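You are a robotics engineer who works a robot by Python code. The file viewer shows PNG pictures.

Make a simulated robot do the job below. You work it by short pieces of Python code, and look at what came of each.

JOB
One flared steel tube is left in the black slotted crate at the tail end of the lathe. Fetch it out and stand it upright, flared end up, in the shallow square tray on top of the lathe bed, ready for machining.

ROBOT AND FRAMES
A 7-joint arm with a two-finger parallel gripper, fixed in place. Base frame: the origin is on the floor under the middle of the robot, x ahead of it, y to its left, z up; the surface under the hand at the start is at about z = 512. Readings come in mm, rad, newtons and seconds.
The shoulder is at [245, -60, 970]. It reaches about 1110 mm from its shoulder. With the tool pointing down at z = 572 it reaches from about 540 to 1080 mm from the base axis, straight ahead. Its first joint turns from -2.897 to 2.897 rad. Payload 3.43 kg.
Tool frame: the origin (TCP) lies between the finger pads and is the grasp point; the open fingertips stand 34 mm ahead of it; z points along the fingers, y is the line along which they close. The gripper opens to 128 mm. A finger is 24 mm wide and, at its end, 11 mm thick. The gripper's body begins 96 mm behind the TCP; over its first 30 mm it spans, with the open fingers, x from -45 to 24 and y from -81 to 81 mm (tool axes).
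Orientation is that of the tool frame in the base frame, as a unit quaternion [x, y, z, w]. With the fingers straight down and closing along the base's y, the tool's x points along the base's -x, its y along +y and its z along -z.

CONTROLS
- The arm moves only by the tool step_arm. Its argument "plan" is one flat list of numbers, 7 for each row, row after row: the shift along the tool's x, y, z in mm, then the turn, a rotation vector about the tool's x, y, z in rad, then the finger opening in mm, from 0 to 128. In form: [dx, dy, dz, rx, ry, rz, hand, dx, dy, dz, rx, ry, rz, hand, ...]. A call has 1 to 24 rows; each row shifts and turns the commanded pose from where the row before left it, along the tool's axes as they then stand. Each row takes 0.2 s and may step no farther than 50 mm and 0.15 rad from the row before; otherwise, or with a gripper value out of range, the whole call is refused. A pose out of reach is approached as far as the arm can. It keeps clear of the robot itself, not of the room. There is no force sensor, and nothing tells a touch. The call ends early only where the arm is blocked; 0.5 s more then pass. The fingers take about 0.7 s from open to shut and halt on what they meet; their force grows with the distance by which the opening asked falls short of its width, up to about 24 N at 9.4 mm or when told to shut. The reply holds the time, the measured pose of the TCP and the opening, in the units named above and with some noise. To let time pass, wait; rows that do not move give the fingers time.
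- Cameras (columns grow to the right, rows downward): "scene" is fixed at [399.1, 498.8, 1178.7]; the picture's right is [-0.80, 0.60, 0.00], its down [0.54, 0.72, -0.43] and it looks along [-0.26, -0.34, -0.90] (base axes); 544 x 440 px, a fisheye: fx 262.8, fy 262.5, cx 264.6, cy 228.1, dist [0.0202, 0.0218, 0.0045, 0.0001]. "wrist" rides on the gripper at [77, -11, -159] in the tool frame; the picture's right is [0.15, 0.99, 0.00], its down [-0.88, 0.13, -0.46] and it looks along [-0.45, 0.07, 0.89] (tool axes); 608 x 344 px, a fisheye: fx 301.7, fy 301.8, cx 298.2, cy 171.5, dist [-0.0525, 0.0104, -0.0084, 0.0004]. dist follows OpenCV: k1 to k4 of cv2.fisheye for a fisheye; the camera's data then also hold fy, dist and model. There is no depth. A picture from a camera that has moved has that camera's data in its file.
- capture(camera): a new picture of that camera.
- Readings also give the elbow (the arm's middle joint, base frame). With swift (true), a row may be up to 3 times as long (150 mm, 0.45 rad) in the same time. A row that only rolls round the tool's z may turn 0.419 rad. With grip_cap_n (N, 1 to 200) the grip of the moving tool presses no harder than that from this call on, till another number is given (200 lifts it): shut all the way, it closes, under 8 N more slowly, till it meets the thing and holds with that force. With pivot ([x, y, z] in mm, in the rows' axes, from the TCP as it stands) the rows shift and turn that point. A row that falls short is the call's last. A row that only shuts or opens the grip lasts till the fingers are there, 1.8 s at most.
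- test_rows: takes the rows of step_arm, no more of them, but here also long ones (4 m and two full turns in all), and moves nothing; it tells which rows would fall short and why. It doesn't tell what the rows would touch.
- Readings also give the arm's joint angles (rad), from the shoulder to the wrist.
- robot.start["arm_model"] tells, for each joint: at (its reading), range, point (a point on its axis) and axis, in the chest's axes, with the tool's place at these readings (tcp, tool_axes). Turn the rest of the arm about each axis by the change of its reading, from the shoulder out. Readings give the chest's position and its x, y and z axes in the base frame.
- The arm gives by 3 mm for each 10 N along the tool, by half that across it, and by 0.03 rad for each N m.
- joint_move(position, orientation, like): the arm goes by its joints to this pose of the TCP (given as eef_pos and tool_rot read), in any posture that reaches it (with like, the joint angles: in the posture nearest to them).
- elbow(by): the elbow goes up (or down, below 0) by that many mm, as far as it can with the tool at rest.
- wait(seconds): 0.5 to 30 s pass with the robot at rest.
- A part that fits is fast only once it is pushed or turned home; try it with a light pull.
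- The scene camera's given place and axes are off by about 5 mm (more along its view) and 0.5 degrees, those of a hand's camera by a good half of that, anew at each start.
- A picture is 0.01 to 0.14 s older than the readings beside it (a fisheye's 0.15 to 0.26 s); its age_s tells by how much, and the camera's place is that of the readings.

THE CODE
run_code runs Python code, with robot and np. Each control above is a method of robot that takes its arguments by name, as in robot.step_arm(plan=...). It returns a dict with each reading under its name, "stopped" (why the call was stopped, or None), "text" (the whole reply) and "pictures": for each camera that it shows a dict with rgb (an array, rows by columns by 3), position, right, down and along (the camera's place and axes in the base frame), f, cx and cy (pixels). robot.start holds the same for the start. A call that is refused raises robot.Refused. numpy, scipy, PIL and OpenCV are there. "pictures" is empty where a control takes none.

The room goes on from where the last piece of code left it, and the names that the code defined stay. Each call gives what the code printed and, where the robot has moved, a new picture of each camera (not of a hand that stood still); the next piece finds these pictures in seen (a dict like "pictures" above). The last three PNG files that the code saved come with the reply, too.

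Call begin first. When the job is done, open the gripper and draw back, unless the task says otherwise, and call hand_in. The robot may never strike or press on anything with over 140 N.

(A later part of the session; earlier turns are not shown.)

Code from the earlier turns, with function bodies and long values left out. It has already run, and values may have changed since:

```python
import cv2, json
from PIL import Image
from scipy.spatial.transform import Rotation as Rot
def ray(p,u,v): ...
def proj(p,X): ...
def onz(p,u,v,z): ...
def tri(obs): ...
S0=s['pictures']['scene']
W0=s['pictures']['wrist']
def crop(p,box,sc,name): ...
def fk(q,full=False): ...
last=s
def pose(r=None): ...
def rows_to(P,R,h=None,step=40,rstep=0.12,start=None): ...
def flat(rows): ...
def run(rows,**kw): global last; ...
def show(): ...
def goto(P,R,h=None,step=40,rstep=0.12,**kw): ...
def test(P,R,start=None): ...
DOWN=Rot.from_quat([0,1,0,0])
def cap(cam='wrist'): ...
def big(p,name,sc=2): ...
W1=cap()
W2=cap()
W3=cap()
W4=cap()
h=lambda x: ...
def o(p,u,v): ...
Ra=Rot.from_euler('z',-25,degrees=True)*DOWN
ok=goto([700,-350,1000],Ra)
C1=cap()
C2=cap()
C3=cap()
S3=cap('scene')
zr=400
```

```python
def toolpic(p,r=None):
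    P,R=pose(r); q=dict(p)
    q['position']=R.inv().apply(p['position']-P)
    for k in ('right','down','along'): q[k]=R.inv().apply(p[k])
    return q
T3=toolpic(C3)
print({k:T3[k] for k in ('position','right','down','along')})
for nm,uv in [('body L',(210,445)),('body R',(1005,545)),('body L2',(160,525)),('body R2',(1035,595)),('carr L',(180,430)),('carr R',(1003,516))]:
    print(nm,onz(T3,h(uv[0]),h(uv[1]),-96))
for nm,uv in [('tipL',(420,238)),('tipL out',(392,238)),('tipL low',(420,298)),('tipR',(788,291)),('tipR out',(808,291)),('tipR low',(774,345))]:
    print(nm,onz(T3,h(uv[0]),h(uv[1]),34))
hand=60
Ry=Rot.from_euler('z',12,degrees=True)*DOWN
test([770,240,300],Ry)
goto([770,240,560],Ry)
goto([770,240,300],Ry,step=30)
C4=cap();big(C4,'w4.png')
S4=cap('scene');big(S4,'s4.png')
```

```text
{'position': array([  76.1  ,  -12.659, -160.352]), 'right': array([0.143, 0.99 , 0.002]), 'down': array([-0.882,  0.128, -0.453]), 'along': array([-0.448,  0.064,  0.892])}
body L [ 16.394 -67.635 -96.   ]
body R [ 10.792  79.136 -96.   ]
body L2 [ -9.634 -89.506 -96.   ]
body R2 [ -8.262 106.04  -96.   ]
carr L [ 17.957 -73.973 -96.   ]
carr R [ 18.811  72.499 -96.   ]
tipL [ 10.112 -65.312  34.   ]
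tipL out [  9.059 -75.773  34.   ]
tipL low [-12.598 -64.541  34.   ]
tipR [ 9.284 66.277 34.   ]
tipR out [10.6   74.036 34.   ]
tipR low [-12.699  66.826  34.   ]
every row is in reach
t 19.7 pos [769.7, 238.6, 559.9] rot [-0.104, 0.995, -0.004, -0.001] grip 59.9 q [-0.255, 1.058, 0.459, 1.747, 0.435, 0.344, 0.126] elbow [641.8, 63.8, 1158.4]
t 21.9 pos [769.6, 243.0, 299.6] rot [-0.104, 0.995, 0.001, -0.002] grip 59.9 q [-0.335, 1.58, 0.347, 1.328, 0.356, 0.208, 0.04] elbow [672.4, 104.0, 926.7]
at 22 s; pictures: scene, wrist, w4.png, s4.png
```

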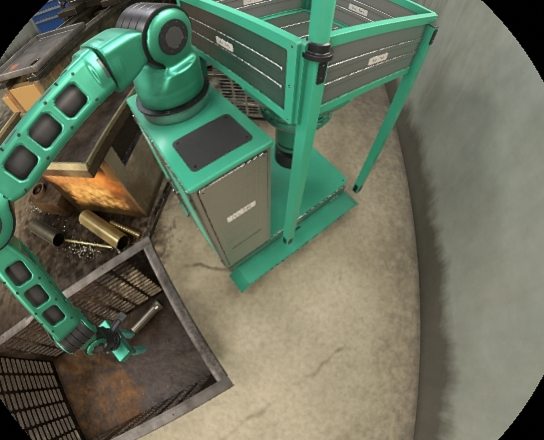

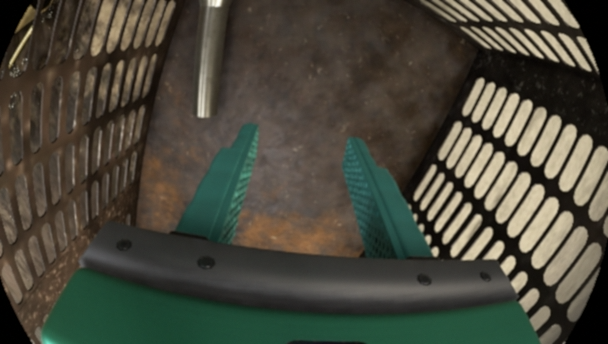

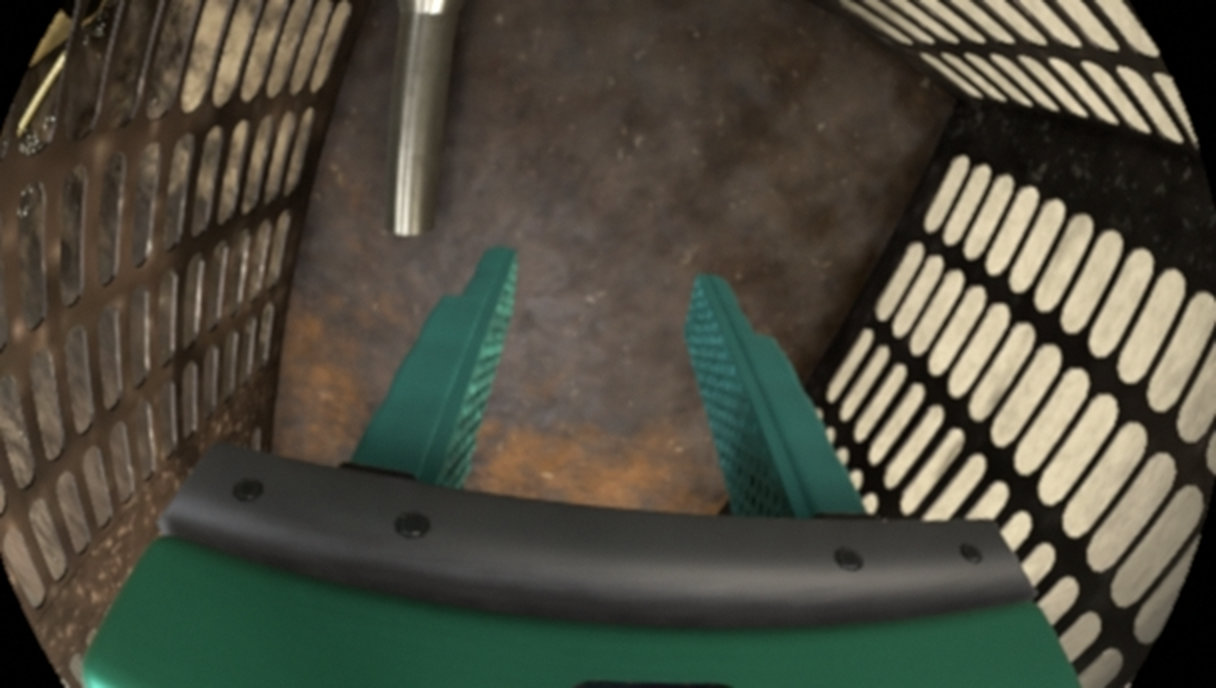

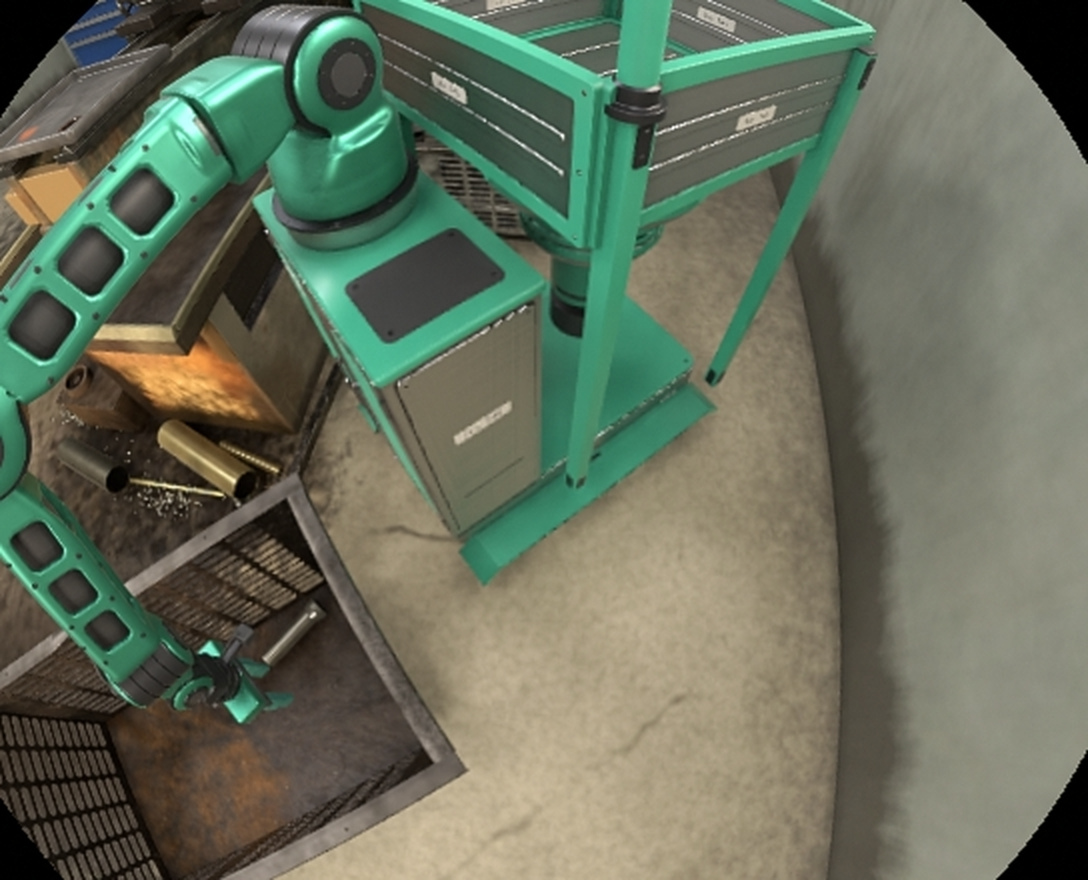

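```python
from scipy.optimize import least_squares
def sym(L,Rr):
    f=lambda X:np.r_[proj(T3,[X[0],-X[1],X[2]])-[h(L[0]),h(L[1])],proj(T3,X)-[h(Rr[0]),h(Rr[1])]]
    r=least_squares(f,[20,60,-100]);return r.x,r.fun
print('body front',sym((210,445),(995,521)))
print('body back',sym((160,525),(1035,592)))
print('green',sym((88,665),(1085,690)))
print('screws',sym((248,489),(971,552)),sym((412,525),(848,558)))
goto([715,210,260],Ry,step=30)
robot.wait(seconds=0.5)
C5=cap();big(C5,'w5.png')
goto([725,150,260],Ry,step=30)
robot.wait(seconds=0.5)
C6=cap();big(C6,'w6.png')
```

```text
body front (array([  25.281,   59.647, -105.101]), array([ 0.281, -1.095,  0.065,  1.316]))
body back (array([  26.451,   57.294, -122.616]), array([ 0.51 , -1.388,  0.343,  1.761]))
green (array([  29.904,   52.615, -144.85 ]), array([ 2.766, -4.585,  3.09 ,  6.259]))
screws (array([  26.185,   48.923, -112.511]), array([ 0.213, -0.818,  0.075,  0.987])) (array([  25.948,   26.923, -112.34 ]), array([ 0.133, -0.746,  0.011,  0.844]))
t 22.9 pos [715.4, 209.2, 259.6] rot [-0.105, 0.994, 0.003, 0.001] grip 59.9 q [-0.3, 1.632, 0.346, 1.443, 0.344, 0.044, 0.047] elbow [673.1, 85.0, 904.1]
t 24.3 pos [724.0, 149.3, 261.9] rot [-0.105, 0.994, 0.003, 0.001] grip 59.9 q [-0.218, 1.611, 0.288, 1.504, 0.288, 0.009, -0.01] elbow [684.2, 50.4, 911.3]
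at 25 s; pictures: scene, wrist, w5.png, w6.png
```

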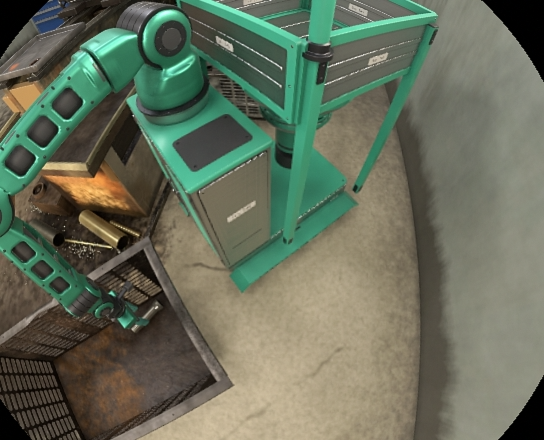

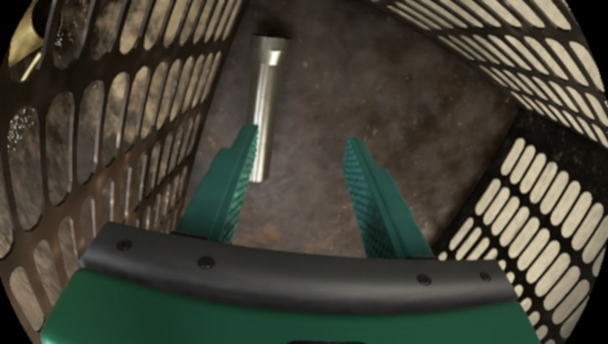

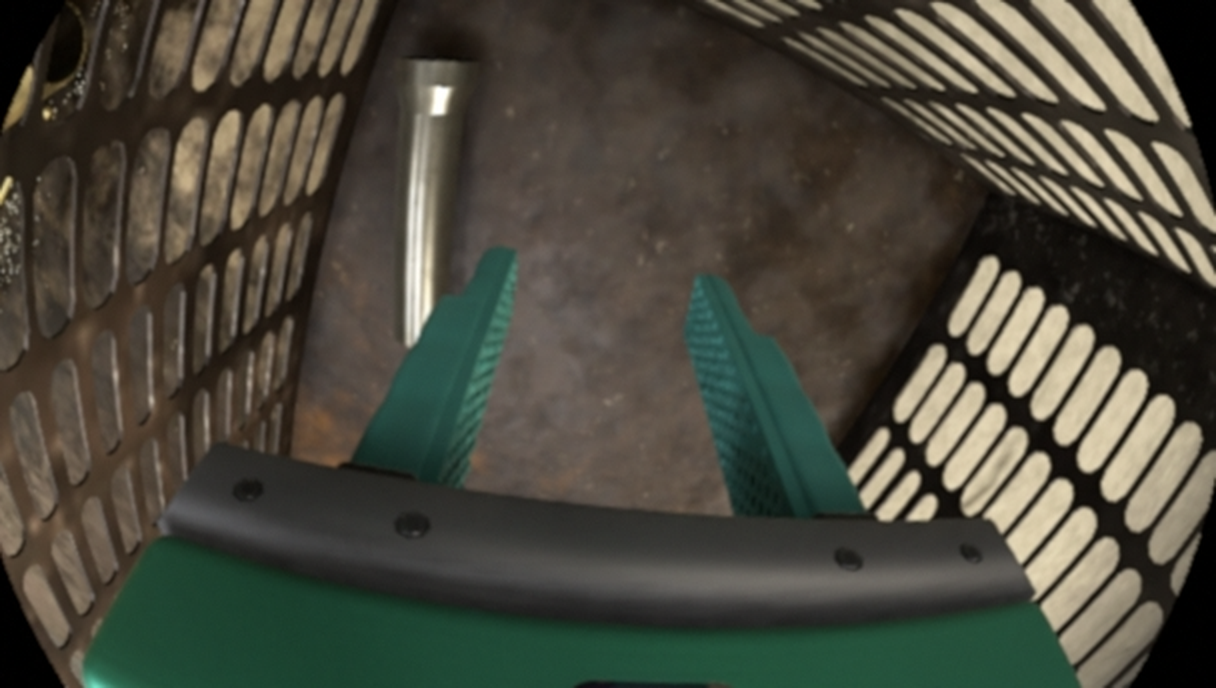

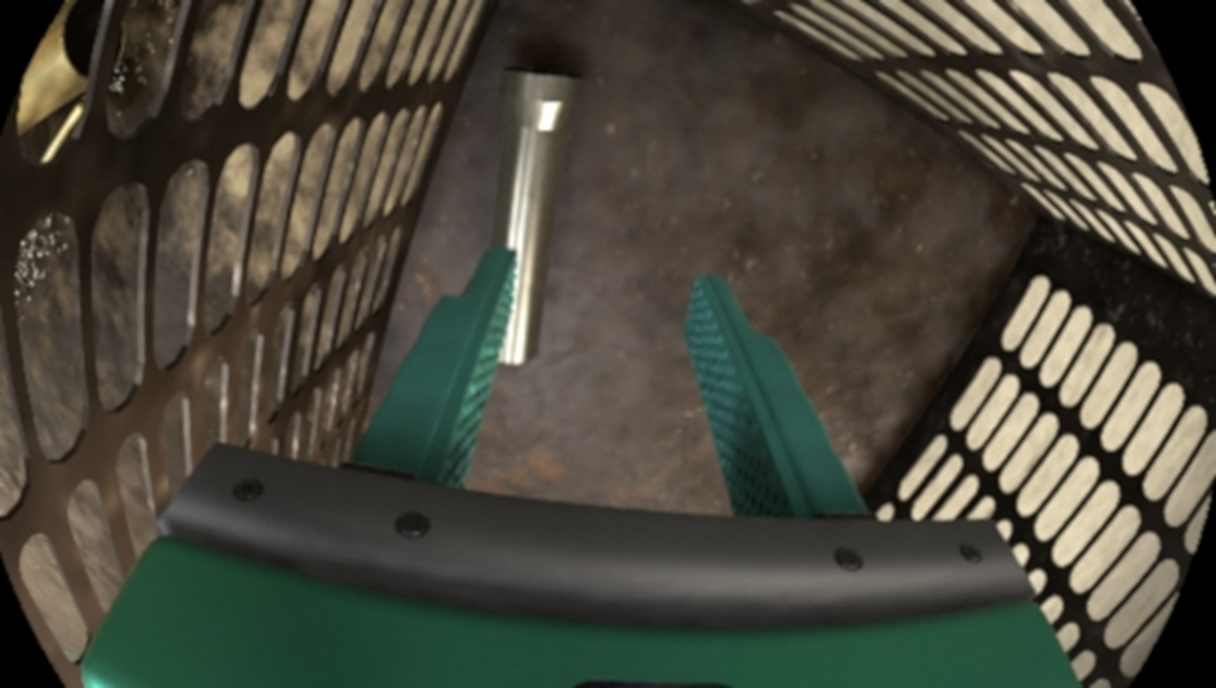

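```python
from PIL import ImageDraw
def panel(p,box,sc,gam=0.6,lines=None,grid=True):
    a=(255*(p['rgb']/255.)**gam).astype(np.uint8)
    im=Image.fromarray(a).crop(box); im=im.resize((im.width*sc,im.height*sc),Image.BICUBIC)
    d=ImageDraw.Draw(im)
    if grid:
        for u in range((box[0]+9)//10*10,box[2],10):
            x=(u-box[0]+.5)*sc; d.line([x,0,x,6],fill=(255,255,0)); d.text((x-8,8),str(u),fill=(255,255,0))
        for v in range((box[1]+9)//10*10,box[3],10):
            y=(v-box[1]+.5)*sc; d.line([0,y,6,y],fill=(255,255,0)); d.text((8,y-5),str(v),fill=(255,255,0))
    for L,col in (lines or []):
        pts=[tuple((proj(p,X)-box[:2]+.5)*sc) for X in L]
        d.line(pts,fill=col)
    return im
def hcat(ims,name):
    W=sum(i.width for i in ims);H=max(i.height for i in ims);o_=Image.new('RGB',(W,H));x=0
    for i in ims:o_.paste(i,(x,0));x+=i.width
    o_.save(name)
def tubelines(p,A,B,r,rf,lf=30):
    # A plain end, B flare end
    A=np.array(A,float);B=np.array(B,float);d=(B-A)/np.linalg.norm(B-A)
    n=np.cross(d,p['position']-A);n/=np.linalg.norm(n);m=np.cross(n,d)
    out=[]
    for sg in (1,-1):
        out.append(([A+(B-lf*d-A)*t+sg*r*n for t in np.linspace(0,1,10)],(255,0,0)))
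    th=np.linspace(0,2*np.pi,40)
    out.append(([A+r*(np.cos(t)*n+np.sin(t)*m) for t in th],(0,255,0)))
    out.append(([B+rf*(np.cos(t)*n+np.sin(t)*m) for t in th],(0,255,255)))
    return out
hcat([panel(C4,(175,0,255,190),5),panel(C5,(180,10,260,200),5),panel(C6,(225,10,305,200),5)],'a.png')
A=[838,133.5,87];B=[667,97,88]
hcat([panel(C4,(175,0,255,190),5,lines=tubelines(C4,A,B,15,21)),panel(C5,(180,10,260,200),5,lines=tubelines(C5,A,B,15,21)),panel(C6,(225,10,305,200),5,lines=tubelines(C6,A,B,15,21))],'b.png')
```

```text
at 25 s; pictures: a.png, b.png
```

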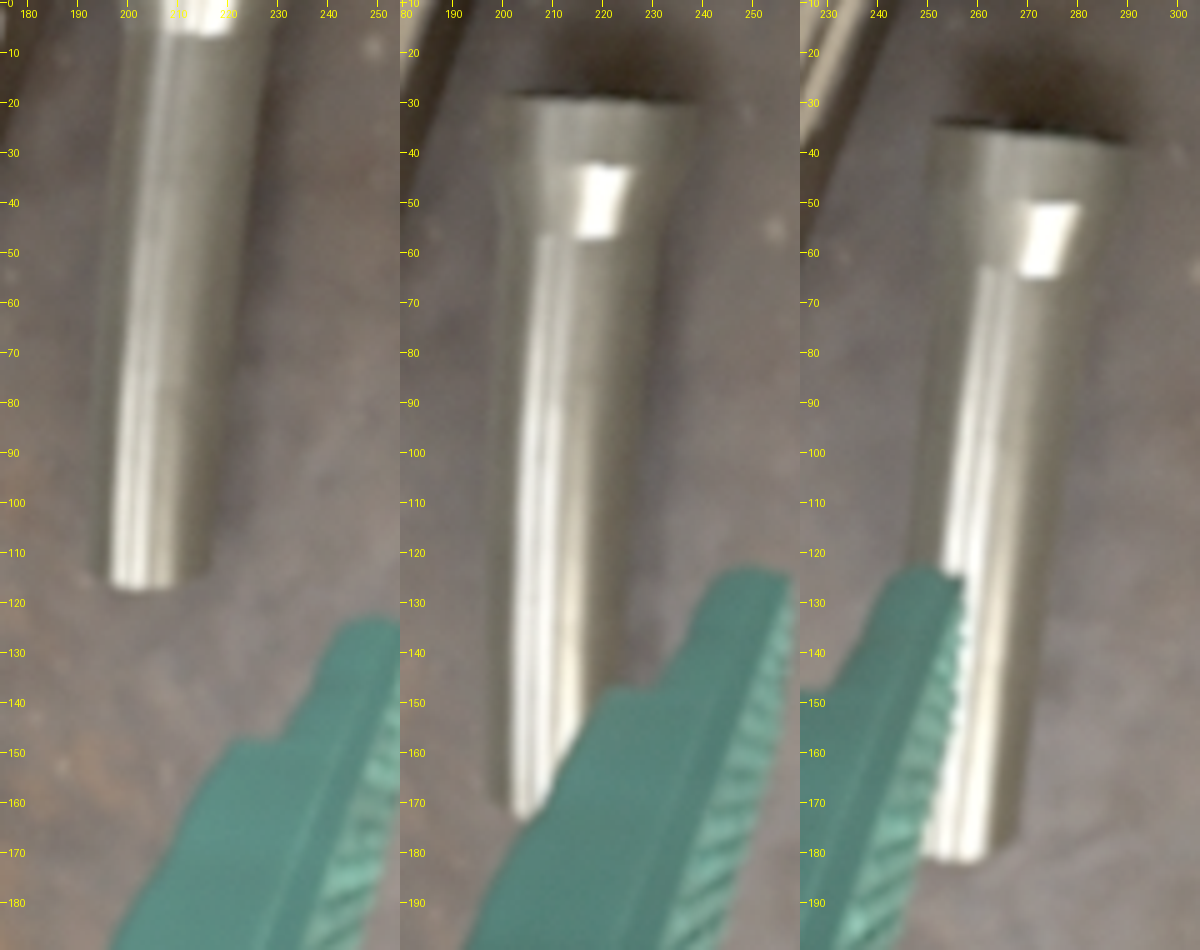

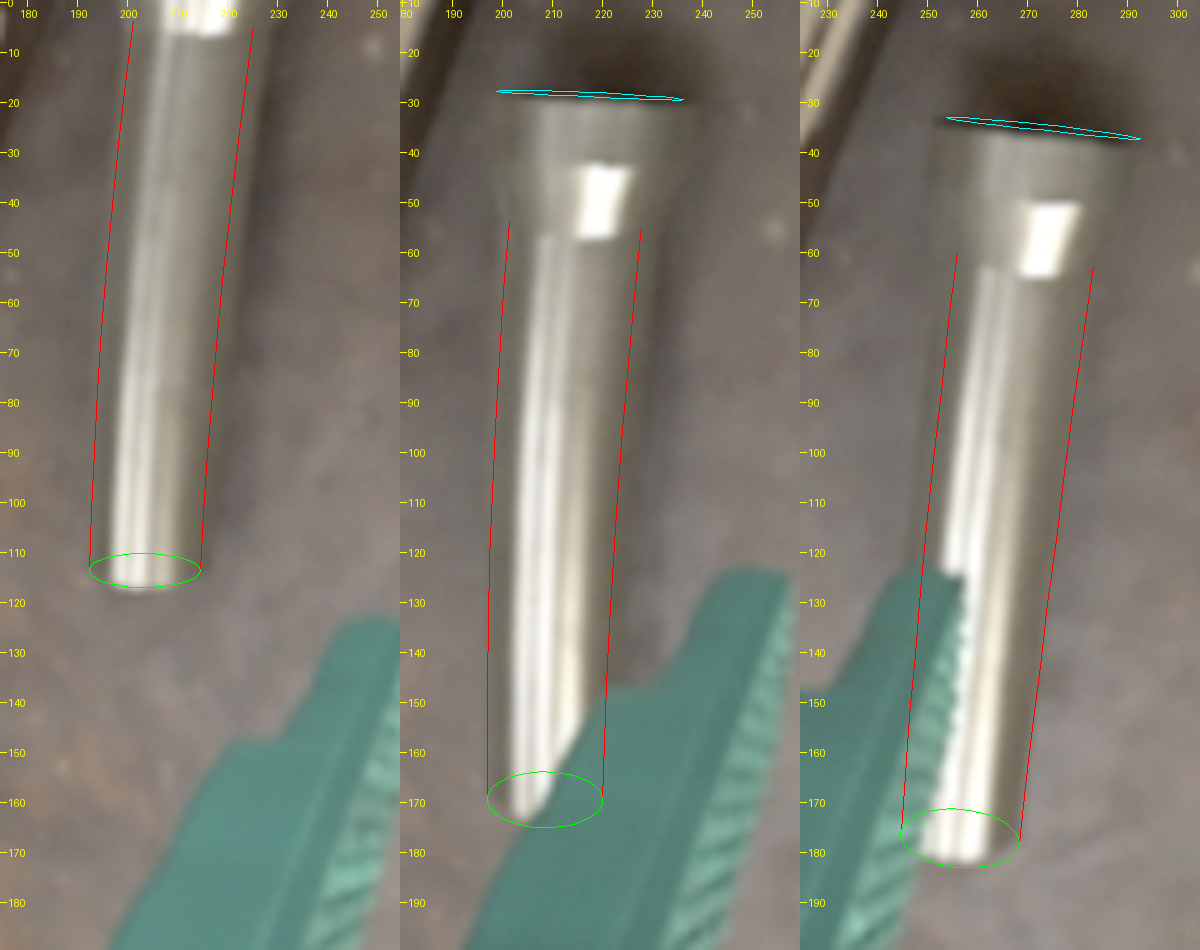

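```python
from scipy.ndimage import map_coordinates,gaussian_filter
def projv(p,X):
    d=X-p['position'];x,y,z=d@p['right'],d@p['down'],d@p['along']
    r=np.hypot(x,y);t=np.arctan2(r,z);k=p['dist']
    td=t*(1+k[0]*t**2+k[1]*t**4+k[2]*t**6+k[3]*t**8)
    return p['cx']+p['f']*td*x/r,p['cy']+p['fy']*td*y/r
def ortho(p,xs,ys,z):
    X,Y=np.meshgrid(xs,ys);P=np.stack([X,Y,np.full_like(X,z)],-1)
    u,v=projv(p,P);g=p['rgb'].astype(float).mean(-1)
    return map_coordinates(g,[v,u],order=1)
def sweep(p,q,xs,ys,zs):
    out=[]
    for z in zs:
        a=ortho(p,xs,ys,z);b=ortho(q,xs,ys,z)
        a=gaussian_filter(a,1)-gaussian_filter(a,8);b=gaussian_filter(b,1)-gaussian_filter(b,8)
        out.append((a*b).sum()/np.sqrt((a*a).sum()*(b*b).sum()))
    i=int(np.argmax(out));return float(zs[i]),round(out[i],2)
xs=np.arange(660,760,1.);ys=np.arange(160,300,1.);zs=np.arange(55,95,0.5)
for a,b,n in [(C4,C5,'45'),(C5,C6,'56'),(C4,C6,'46'),(C2,C6,'26'),(C3,C5,'35'),(C2,C3,'23')]:
    print(n,sweep(a,b,xs,ys,zs))
edges=[(C4,199,10),(C4,227.5,10),(C4,195,60),(C4,221.5,60),(C4,192,112),(C4,216.5,112),
(C5,199.5,62),(C5,231.5,62),(C5,197.5,100),(C5,227,100),(C5,196.5,160),(C5,223.5,140),
(C6,252,70),(C6,283.5,70),(C6,247,115),(C6,276.5,115),(C6,268.5,175)]
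def res(x):
    A=np.array([838,x[0],x[1]]);B=np.array([667,x[2],x[3]]);d=(B-A)/np.linalg.norm(B-A);o_=[]
    for p,u,v in edges:
        n=np.cross(ray(p,u,v),d);n/=np.linalg.norm(n);o_.append(abs((A-p['position'])@n)-x[4])
    return o_
r=least_squares(res,[133,87,97,90,17]);print(r.x,r.fun)
# side wall: slot features
print(tri([o(C5,430,88),o(C6,540,101)]))
```

```text
45 (55.0, np.float64(0.45))
56 (55.0, np.float64(0.75))
46 (55.0, np.float64(0.58))
26 (56.5, np.float64(0.79))
35 (55.0, np.float64(0.48))
23 (55.0, np.float64(0.84))
[129.414  67.899  96.477  80.568  17.889] [ 0.877 -0.179 -0.445 -0.052 -0.004 -1.015  0.322  1.382 -0.151  0.528 -0.476 -0.203  0.11  -0.423 -0.229 -0.385  0.342]
(array([684.845,  99.158,  85.986]), [array([ 0. , -0.1]), array([-0. ,  0.1])])
at 25 s; pictures: none, as the robot has not moved
```

```python
zs=np.arange(0,95,0.5)
for a,b,n in [(C4,C5,'45'),(C5,C6,'56'),(C4,C6,'46'),(C2,C6,'26'),(C3,C5,'35'),(C2,C3,'23'),(C1,C2,'12'),(C1,C5,'15'),(S0,C2,'S2'),(S0,C3,'S3')]:
    print(n,sweep(a,b,xs,ys,zs),sweep(a,b,np.arange(860,980,1.),np.arange(170,330,1.),zs) if n in('23','12','S2','S3') else '')
for p in (C4,C5,C6): print(p['position'],p['along'],p['right'])
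```

```text
45 (52.5, np.float64(0.46)) 
56 (44.5, np.float64(0.87)) 
46 (53.5, np.float64(0.59)) 
26 (56.5, np.float64(0.79)) 
35 (39.0, np.float64(0.55)) 
23 (52.5, np.float64(0.85)) (42.5, np.float64(0.38))
12 (57.5, np.float64(0.76)) (47.0, np.float64(0.15))
15 (67.5, np.float64(0.47)) 
S2 (66.0, np.float64(0.84)) (69.0, np.float64(0.42))
S3 (59.5, np.float64(0.67)) (56.5, np.float64(0.5))
[698.4 213.4 457. ] [ 0.425  0.161 -0.891] [-0.35   0.937  0.003]
[642.3 180.6 418.3] [ 0.426  0.164 -0.89 ] [-0.351  0.936  0.004]
[653.1 119.8 419.2] [ 0.427  0.161 -0.89 ] [-0.35   0.937  0.002]
at 25 s; pictures: none, as the robot has not moved
```

```python
def still(n=5,cam='wrist',w=0.6):
    global last
    if w: last=robot.wait(seconds=w)
    rs=[robot.capture(camera=cam) for i in range(n)]
    ps=[r['pictures'][cam] for r in rs]
    q=dict(ps[0]);q['rgb']=np.mean([p['rgb'] for p in ps],0).round().astype(np.uint8)
    for k in ('position','right','down','along'): q[k]=np.mean([p[k] for p in ps],0)
    q['sd']=np.std([p['position'] for p in ps],0),np.std([p['along'] for p in ps],0)
    if 'eef_pos' in rs[0]:
        q['P']=np.mean([r['eef_pos'] for r in rs],0);q['R']=Rot.from_quat([r['tool_rot'] for r in rs]).mean()
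        q['sdP']=np.std([r['eef_pos'] for r in rs],0)
        q['q']=np.mean([r['joint angles'] for r in rs],0)
    return q
V=[still()]
v=V[0];print({k:v[k] for k in v if k!='rgb'});print(v['R'].as_quat() if 'R' in v else None)
print(fk(last['joint angles'])[0],Rot.from_matrix(fk(last['joint angles'])[1]).as_quat());show()
```

```text
{'position': array([653.1, 119.8, 419.2]), 'right': array([-0.35 ,  0.937,  0.002]), 'down': array([0.834, 0.311, 0.456]), 'along': array([ 0.427,  0.161, -0.89 ]), 'f': 301.7, 'cx': 298.2, 'cy': 171.5, 'fy': 301.8, 'dist': array([-0.052,  0.01 , -0.008,  0.   ]), 'model': 'fisheye', 'age_s': 0.19, 'sd': (array([0., 0., 0.]), array([0., 0., 0.]))}
None
[720.702 149.833 271.094] [-0.104  0.994  0.001  0.007]
t 25.4 pos [724.0, 149.6, 261.8] rot [-0.105, 0.994, 0.001, 0.0] grip 59.9 q [-0.22, 1.611, 0.29, 1.503, 0.29, 0.01, -0.009] elbow [682.8, 51.7, 910.6]
at 25 s; pictures: scene, wrist
```

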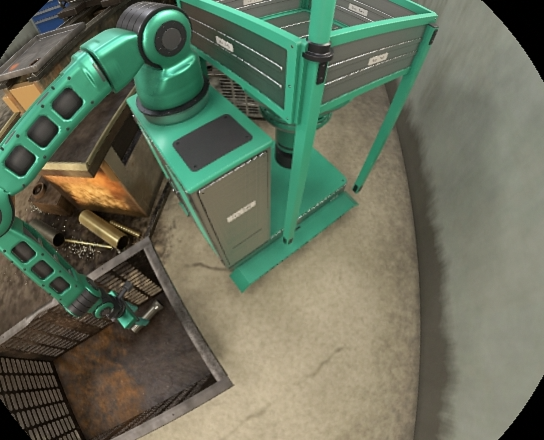

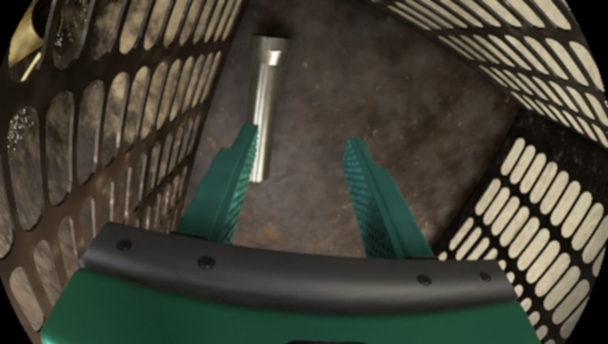

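```python
def still(cam='wrist',w=0.6,n=2):
    global last
    if w: last=robot.wait(seconds=w)
    ps=[robot.capture(camera=cam)['pictures'][cam] for i in range(n)]
    q=dict(ps[-1]);q['rgb']=np.mean([p['rgb'] for p in ps],0).round().astype(np.uint8)
    q['P'],q['R']=pose()
    return q
def ori(yaw,lean=0,roll=0):
    # lean>0: fingers point outward (+x after yaw); roll>0: hand's top leans to +y
    return Rot.from_euler('z',yaw,degrees=True)*Rot.from_euler('x',-roll,degrees=True)*Rot.from_euler('y',-lean,degrees=True)*DOWN
print(ori(0,10,0).apply([0,0,1]),ori(0,0,10).apply([0,0,1]))
V=[still()]
hand=100
for P,R in [([740,230,270],ori(12,0,12)),([740,320,260],ori(-20,0,10)),([760,300,250],ori(-50,-10,5)),([740,250,220],ori(0,-12,0)),([760,220,230],ori(40,-10,0)),([740,200,210],ori(12,0,5))]:
    r=robot.test_rows(plan=flat(rows_to(P,R)))
    if 'every row is in reach' not in r['text']: print(r['text']);continue
    if not goto(P,R,step=30): break
    V.append(still())
ims=[Image.fromarray(v['rgb']) for v in V]
W=Image.new('RGB',(608*2,344*4))
for i,im in enumerate(ims): W.paste(im,(608*(i%2),344*(i//2)))
W.save('a.png')
```

```text
[ 0.174  0.    -0.985] [ 0.    -0.174 -0.985]
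t 27.0 pos [741.2, 231.5, 268.7] rot [-0.103, 0.989, -0.106, 0.01] grip 99.8 q [-0.483, 1.655, 0.312, 1.25, 0.541, 0.244, 0.126] elbow [640.7, 159.6, 894.5]
t 29.1 pos [741.0, 319.4, 259.7] rot [0.174, 0.981, -0.086, -0.015] grip 99.8 q [-0.541, 1.785, 0.489, 0.895, 0.684, 0.457, 0.504] elbow [609.4, 185.0, 837.1]
t 31.1 pos [757.9, 300.4, 248.8] rot [0.424, 0.9, -0.002, -0.096] grip 99.8 q [-0.291, 1.841, 0.7, 0.911, 0.635, 0.414, 0.771] elbow [648.0, 89.4, 818.5]
t 33.7 pos [740.1, 248.4, 221.2] rot [0.0, 0.995, 0.0, -0.104] grip 99.8 q [-0.346, 1.812, 0.405, 0.977, 0.389, 0.499, 0.122] elbow [646.7, 99.8, 826.3]
t 36.0 pos [760.2, 219.4, 229.6] rot [-0.342, 0.936, -0.026, -0.085] grip 99.8 q [-0.461, 1.751, 0.143, 1.028, 0.211, 0.517, -0.344] elbow [641.7, 143.8, 849.5]
t 37.9 pos [739.8, 199.5, 210.2] rot [-0.105, 0.993, -0.047, 0.006] grip 99.8 q [-0.375, 1.754, 0.302, 1.211, 0.4, 0.15, 0.044] elbow [651.6, 111.8, 849.2]
at 39 s; pictures: scene, wrist, a.png
```

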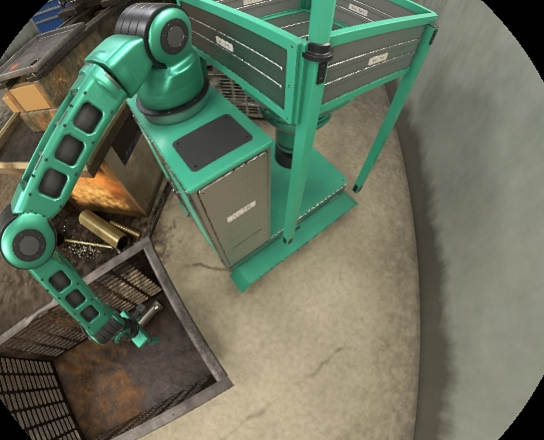

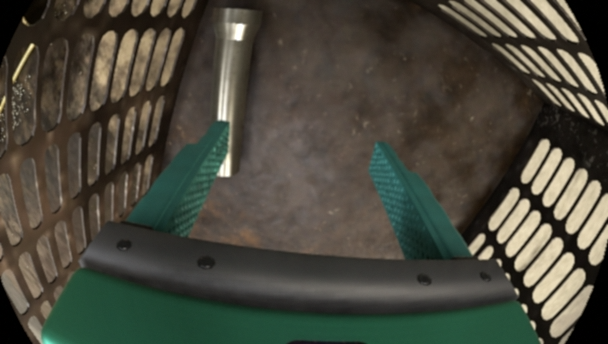

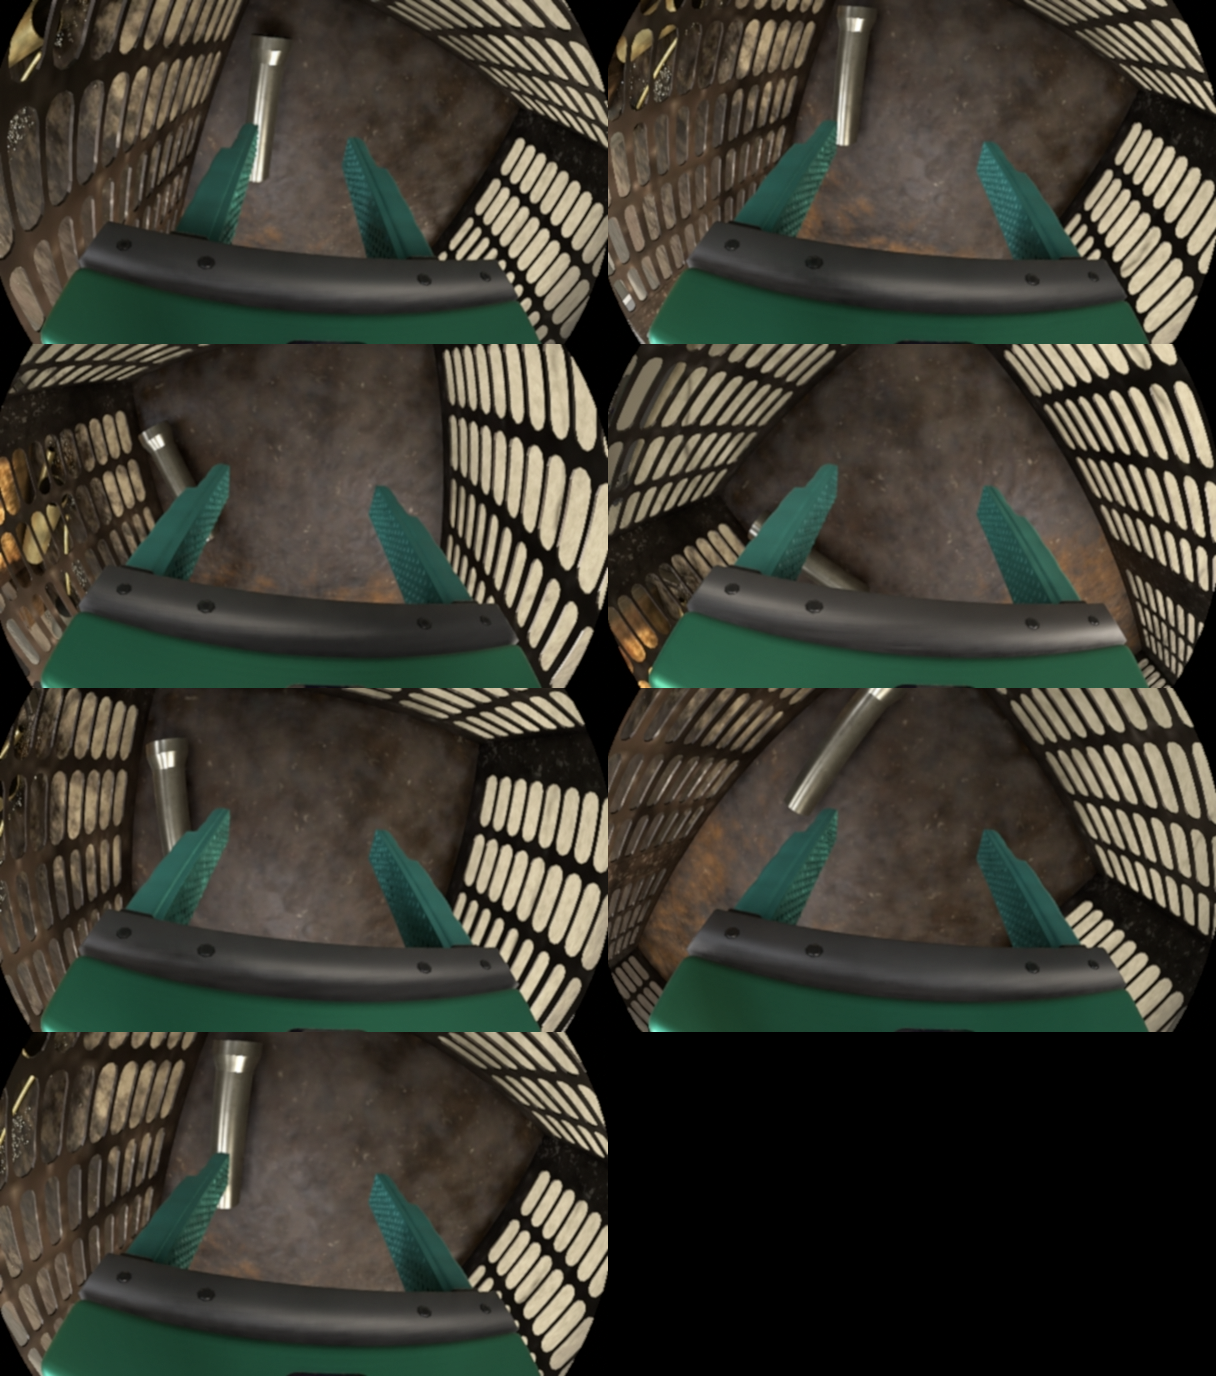

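```python
def gripmask(v,hw):
    m=np.ones((344,608),np.uint8)
    rgb=v['rgb'].astype(int)
    g=(rgb[...,1]-rgb[...,0]>12).astype(np.uint8)
    m[cv2.dilate(g,np.ones((9,9),np.uint8))>0]=0
    cv2.fillPoly(m,[np.array([[0,215],[105,215],[300,247],[500,254],[608,254],[608,344],[0,344]])],0)
    m[:3]=0
    return m
xs=np.arange(610,960,1.);ys=np.arange(70,450,1.);Z0=52.
X,Y=np.meshgrid(xs,ys);PP=np.stack([X,Y,np.full_like(X,Z0)],-1)
views=V+[C5,C4]
O=[];M=[]
for v in views:
    u,w=projv(v,PP);m=map_coordinates(gripmask(v,0),[w,u],order=0,cval=0)
    m=m*((Y>190)|(X>880))
    a=ortho(v,xs,ys,Z0);a=gaussian_filter(a,0.8)-gaussian_filter(a,7)
    O.append(a.astype(np.float32));M.append(m)
tracks=[];hs=18;sr=12
for cy in range(hs+sr,len(ys)-hs-sr,22):
  for cx in range(hs+sr,len(xs)-hs-sr,22):
    ok=[i for i in range(len(views)) if M[i][cy-hs-4:cy+hs+5,cx-hs-4:cx+hs+5].all()]
    if len(ok)<3: continue
    ref=min(ok,key=lambda i:np.linalg.norm(views[i]['position']-PP[cy,cx]))
    T=O[ref][cy-hs:cy+hs+1,cx-hs:cx+hs+1];tr=[(ref,proj(views[ref],PP[cy,cx]))]
    for i in ok:
        if i==ref: continue
        c=cv2.matchTemplate(O[i][cy-hs-sr:cy+hs+sr+1,cx-hs-sr:cx+hs+sr+1],T,cv2.TM_CCOEFF_NORMED)
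        j,k=np.unravel_index(c.argmax(),c.shape)
        if c[j,k]<0.7 or min(j,k)==0 or max(j,k)==2*sr: continue
        dy=j-sr+0.5*(c[j-1,k]-c[j+1,k])/(c[j-1,k]-2*c[j,k]+c[j+1,k]);dx=k-sr+0.5*(c[j,k-1]-c[j,k+1])/(c[j,k-1]-2*c[j,k]+c[j,k+1])
        tr.append((i,proj(views[i],PP[cy,cx]+[dx,dy,0])))
    if len(tr)>=3: tracks.append(tr)
print(len(tracks),np.bincount([i for t in tracks for i,_ in t]))
def corr(p,x):
    B=np.array([p['right'],p['down'],p['along']]).T
    q=dict(p);q['position']=p['position']+B@x[:3];B2=B@Rot.from_rotvec(x[3:6]).as_matrix()
    q['right'],q['down'],q['along']=B2.T;return q
# rays in camera coords
def camray(p,uv):
    B=np.array([p['right'],p['down'],p['along']]);return B@ray(p,*uv)
TI=np.array([k for k,t in enumerate(tracks) for _ in t]);VI=np.array([i for t in tracks for i,_ in t]);RC=np.array([camray(views[i],uv) for t in tracks for i,uv in t])
def resid(x,pv=False,ret=False):
    vs=[corr(v,x[:6]+(x[9+6*i:15+6*i] if pv else 0)) for i,v in enumerate(views)]
    Pos=np.array([v['position'] for v in vs])[VI];Bs=np.array([[v['right'],v['down'],v['along']] for v in vs])[VI]
    d=np.einsum('ni,nij->nj',RC,Bs)
    n=np.array([-x[7],-x[8],1]);p0=np.array([750,250,x[6]])
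    t=((p0-Pos)@n)/(d@n);Xw=Pos+d*t[:,None]
    mean=np.array([np.bincount(TI,Xw[:,k])/np.bincount(TI) for k in range(2)]).T
    e=(Xw[:,:2]-mean[TI])
    if ret: return e
    pr=[x[:3]/3,x[3:6]/0.005]
    if pv: pr.append((x[9:].reshape(-1,6)/np.array([.4,.4,.4,.002,.002,.002])).ravel())
    return np.r_[e.ravel()/0.4,np.concatenate(pr)]
x0=np.r_[np.zeros(6),52,0,0]
r=least_squares(resid,x0,loss='soft_l1',x_scale=np.r_[1,1,1,.002,.002,.002,1,.01,.01]);print(r.x,resid(r.x,ret=True).std(0))
e=resid(r.x,ret=True)
for i in range(len(views)): print(i,e[VI==i].mean(0),e[VI==i].std(0))
r2=least_squares(lambda x:resid(x,True),np.r_[r.x,np.zeros(6*len(views))],loss='soft_l1',x_scale='jac');print(r2.x[:9],resid(r2.x,True,True).std(0));print(r2.x[9:].reshape(-1,6)*[1,1,1,1e3,1e3,1e3])
print(np.sqrt(np.diag(np.linalg.inv(r2.jac.T@r2.jac)))[:9])
```

```text
88 [57 68 70 51 58 28 57 60 71]
[-11.043   3.229   2.974   0.014   0.028   0.015  53.775  -0.015   0.035] [0.493 0.462]
0 [ 0.655 -0.3  ] [0.26  0.213]
1 [-0.35   0.066] [0.274 0.379]
2 [ 0.128 -0.079] [0.439 0.415]
3 [-0.183  0.009] [0.362 0.314]
4 [0.076 0.254] [0.311 0.336]
5 [-0.08  -0.452] [0.44  0.366]
6 [ 0.151 -0.018] [0.49  0.562]
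7 [-0.534  0.448] [0.421 0.273]
8 [ 0.115 -0.143] [0.299 0.529]
[-0.94  -0.24   1.766 -0.     0.001  0.007 59.07  -0.007 -0.001] [0.208 0.24 ]
[[ 1.831  0.059 -0.001  1.502  1.578  1.189]
 [-0.011 -0.058  0.03  -0.396  0.088 -0.686]
 [-0.269 -0.023 -0.916 -0.54  -0.992 -0.762]
 [ 0.085  0.018  0.155 -0.8    0.672 -0.569]
 [-0.222 -0.035  0.089 -0.252 -2.37  -1.912]
 [-0.128 -0.043 -0.21   0.443 -0.17   1.32 ]
 [ 0.081  0.128  1.013 -1.413 -0.414 -0.611]
 [ 0.027  0.005  0.637  0.003 -0.335  1.447]
 [-0.046 -0.05  -2.021  1.969  2.083  1.538]]
[1.252 1.263 2.233 0.003 0.003 0.005 2.295 0.004 0.004]
at 39 s; pictures: none, as the robot has not moved
```

```python
VR=[corr(v,r2.x[:6]+r2.x[9+6*i:15+6*i]) for i,v in enumerate(views)]
mp={id(C4):VR[8],id(C5):VR[7],id(C6):VR[0]}
ed2=[(mp[id(p)],u,v) for p,u,v in edges]
def res2(x):
    A=np.array([838,x[0],x[1]]);B=np.array([667,x[2],x[3]]);d=(B-A)/np.linalg.norm(B-A);o_=[]
    for p,u,v in ed2:
        n=np.cross(ray(p,u,v),d);n/=np.linalg.norm(n);o_.append(abs((A-p['position'])@n)-x[4])
    return o_+[(x[1]-59-x[4])/3,(x[3]-x[1]-6)/2]
rt=least_squares(res2,[133,87,97,90,17]);print(rt.x,rt.fun)
A=np.array([843,rt.x[0]+1,rt.x[1]]);B=np.array([668,rt.x[2],rt.x[3]]);rr=rt.x[4]
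hcat([panel(VR[i],bx,4,lines=tubelines(VR[i],A,B,rr,23)) for i,bx in [(1,(205,0,285,200)),(6,(195,0,275,200)),(4,(130,30,210,200)),(5,(165,0,295,150))]],'a.png')
hcat([panel(VR[i],bx,4,lines=tubelines(VR[i],A,B,rr,23)) for i,bx in [(0,(225,10,305,200)),(7,(180,10,260,200)),(8,(175,0,255,190)),(2,(125,60,235,220))]],'b.png')
G=(A+B)/2;yaw=np.degrees(np.arctan2(A[1]-B[1],A[0]-B[0]));print(G,yaw)
for lean in (0,8,15,22):
    R=ori(yaw,lean,5);P=G+R.apply([0,0,-22]);print(lean,P);test(P,R)
```

```text
[132.227  77.054  98.922  83.657  17.459] [ 0.936  0.145 -0.658  0.334 -0.542 -0.535  0.798  0.967  0.246  0.047 -0.224 -0.755 -0.208  0.104 -0.372 -0.24  -0.11   0.198  0.302]
[755.5   116.075  80.355] 11.09076132091275
0 [755.131 117.956 102.272]
every row is in reach
8 [752.13  117.349 102.058]
every row is in reach
15 [749.556 116.797 101.525]
every row is in reach
22 [747.071 116.234 100.676]
every row is in reach
at 39 s; pictures: scene, wrist, a.png, b.png
```

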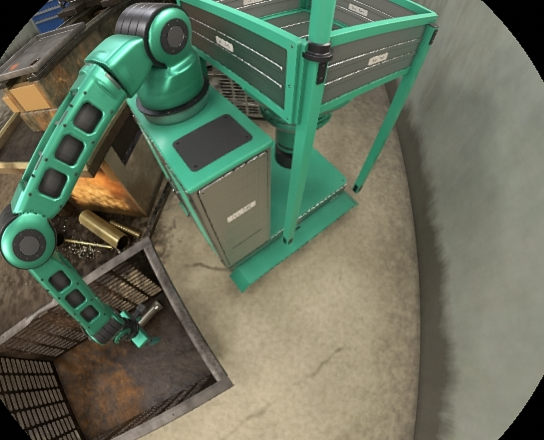

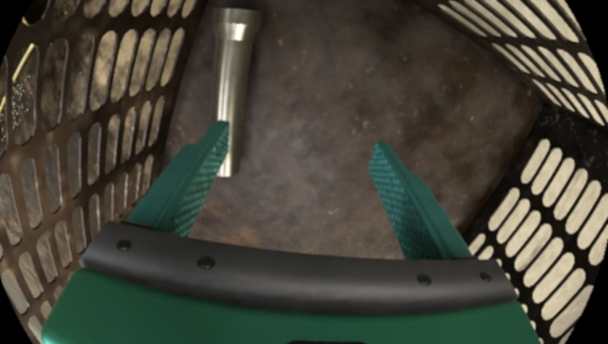

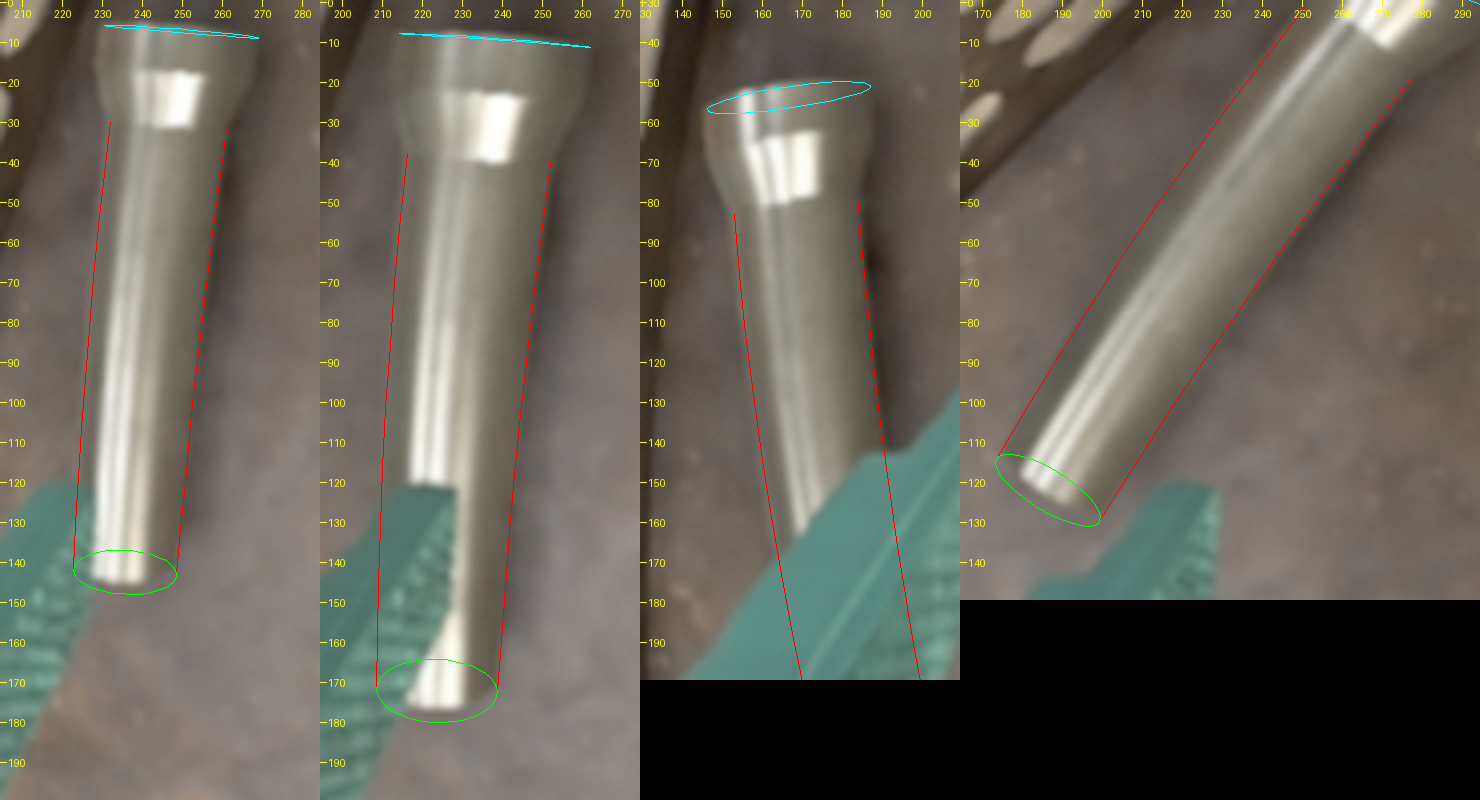

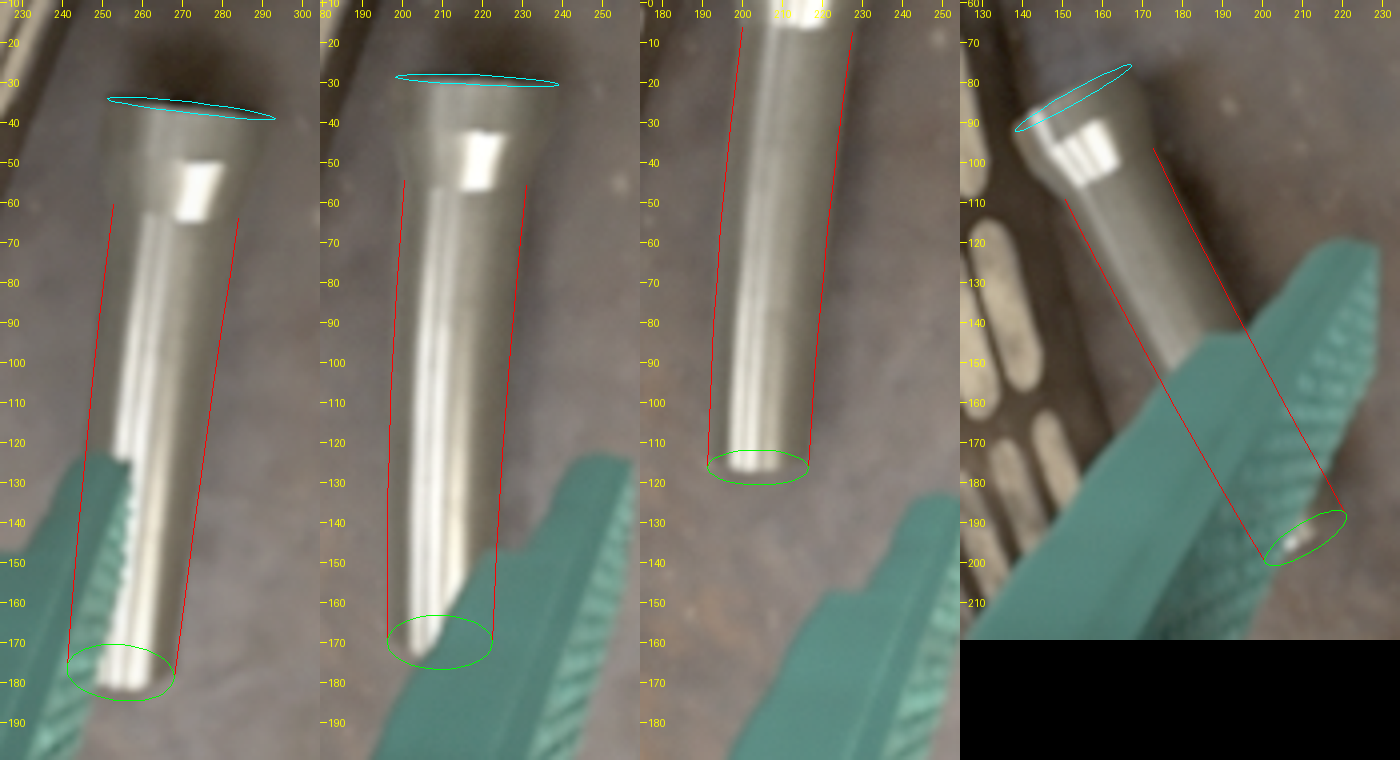

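```python
A=np.array([838.5,132.3,77.]);B=np.array([667.5,98.8,83.7]);fdir=(B-A)/np.linalg.norm(B-A)
G=(A+B)/2+3*fdir
RG=ori(11.1,10,4);PG=G+RG.apply([0,0,-21.5])
ft=RG.inv().apply(fdir);print('f in tool',ft,np.degrees(np.arcsin(ft)),'PG',PG)
def place_rot(ft,az):
    # rotation with ft->+z and tool z azimuth az
    z=np.array([0,0,1.]);hz=z-ft*(z@ft);hz/=np.linalg.norm(hz)
    T=np.array([ft,hz,np.cross(ft,hz)]).T
    hh=np.array([np.cos(np.radians(az)),np.sin(np.radians(az)),0]);Wd=np.array([z,hh,np.cross(z,hh)]).T
    return Rot.from_matrix(Wd@T.T)
def testpath(wps):
    rows=[];st=pose()
    for P,R in wps:
        rows+=rows_to(P,R,step=2000,rstep=3.2,start=st);st=(np.array(P,float),R)
    print(robot.test_rows(plan=flat(rows))['text'])
RP=place_rot(ft,-68)
testpath([([780,200,650],RG),([950,0,950],place_rot(ft,0)),([850,-500,1050],place_rot(ft,-35)),([570,-865,1030],RP),([570,-865,925],RP)])
hand=58
goto(PG+RG.apply([0,0,-80]),RG,step=25)
v=still();V.append(v)
hcat([panel(corr(v,r2.x[:6]),(150,0,450,300),3,lines=tubelines(corr(v,r2.x[:6]),A,B,rr,23))],'a.png')
```

```text
f in tool [ 0.977 -0.002 -0.211] [ 77.802  -0.138 -12.198] PG [746.11  115.704 101.587]
every row is in reach
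t 39.9 pos [731.9, 119.7, 180.3] rot [-0.099, 0.991, -0.023, 0.088] grip 57.5 q [-0.258, 1.784, 0.218, 1.386, 0.284, -0.215, 0.028] elbow [663.6, 63.7, 834.0]
at 41 s; pictures: scene, wrist, a.png
```

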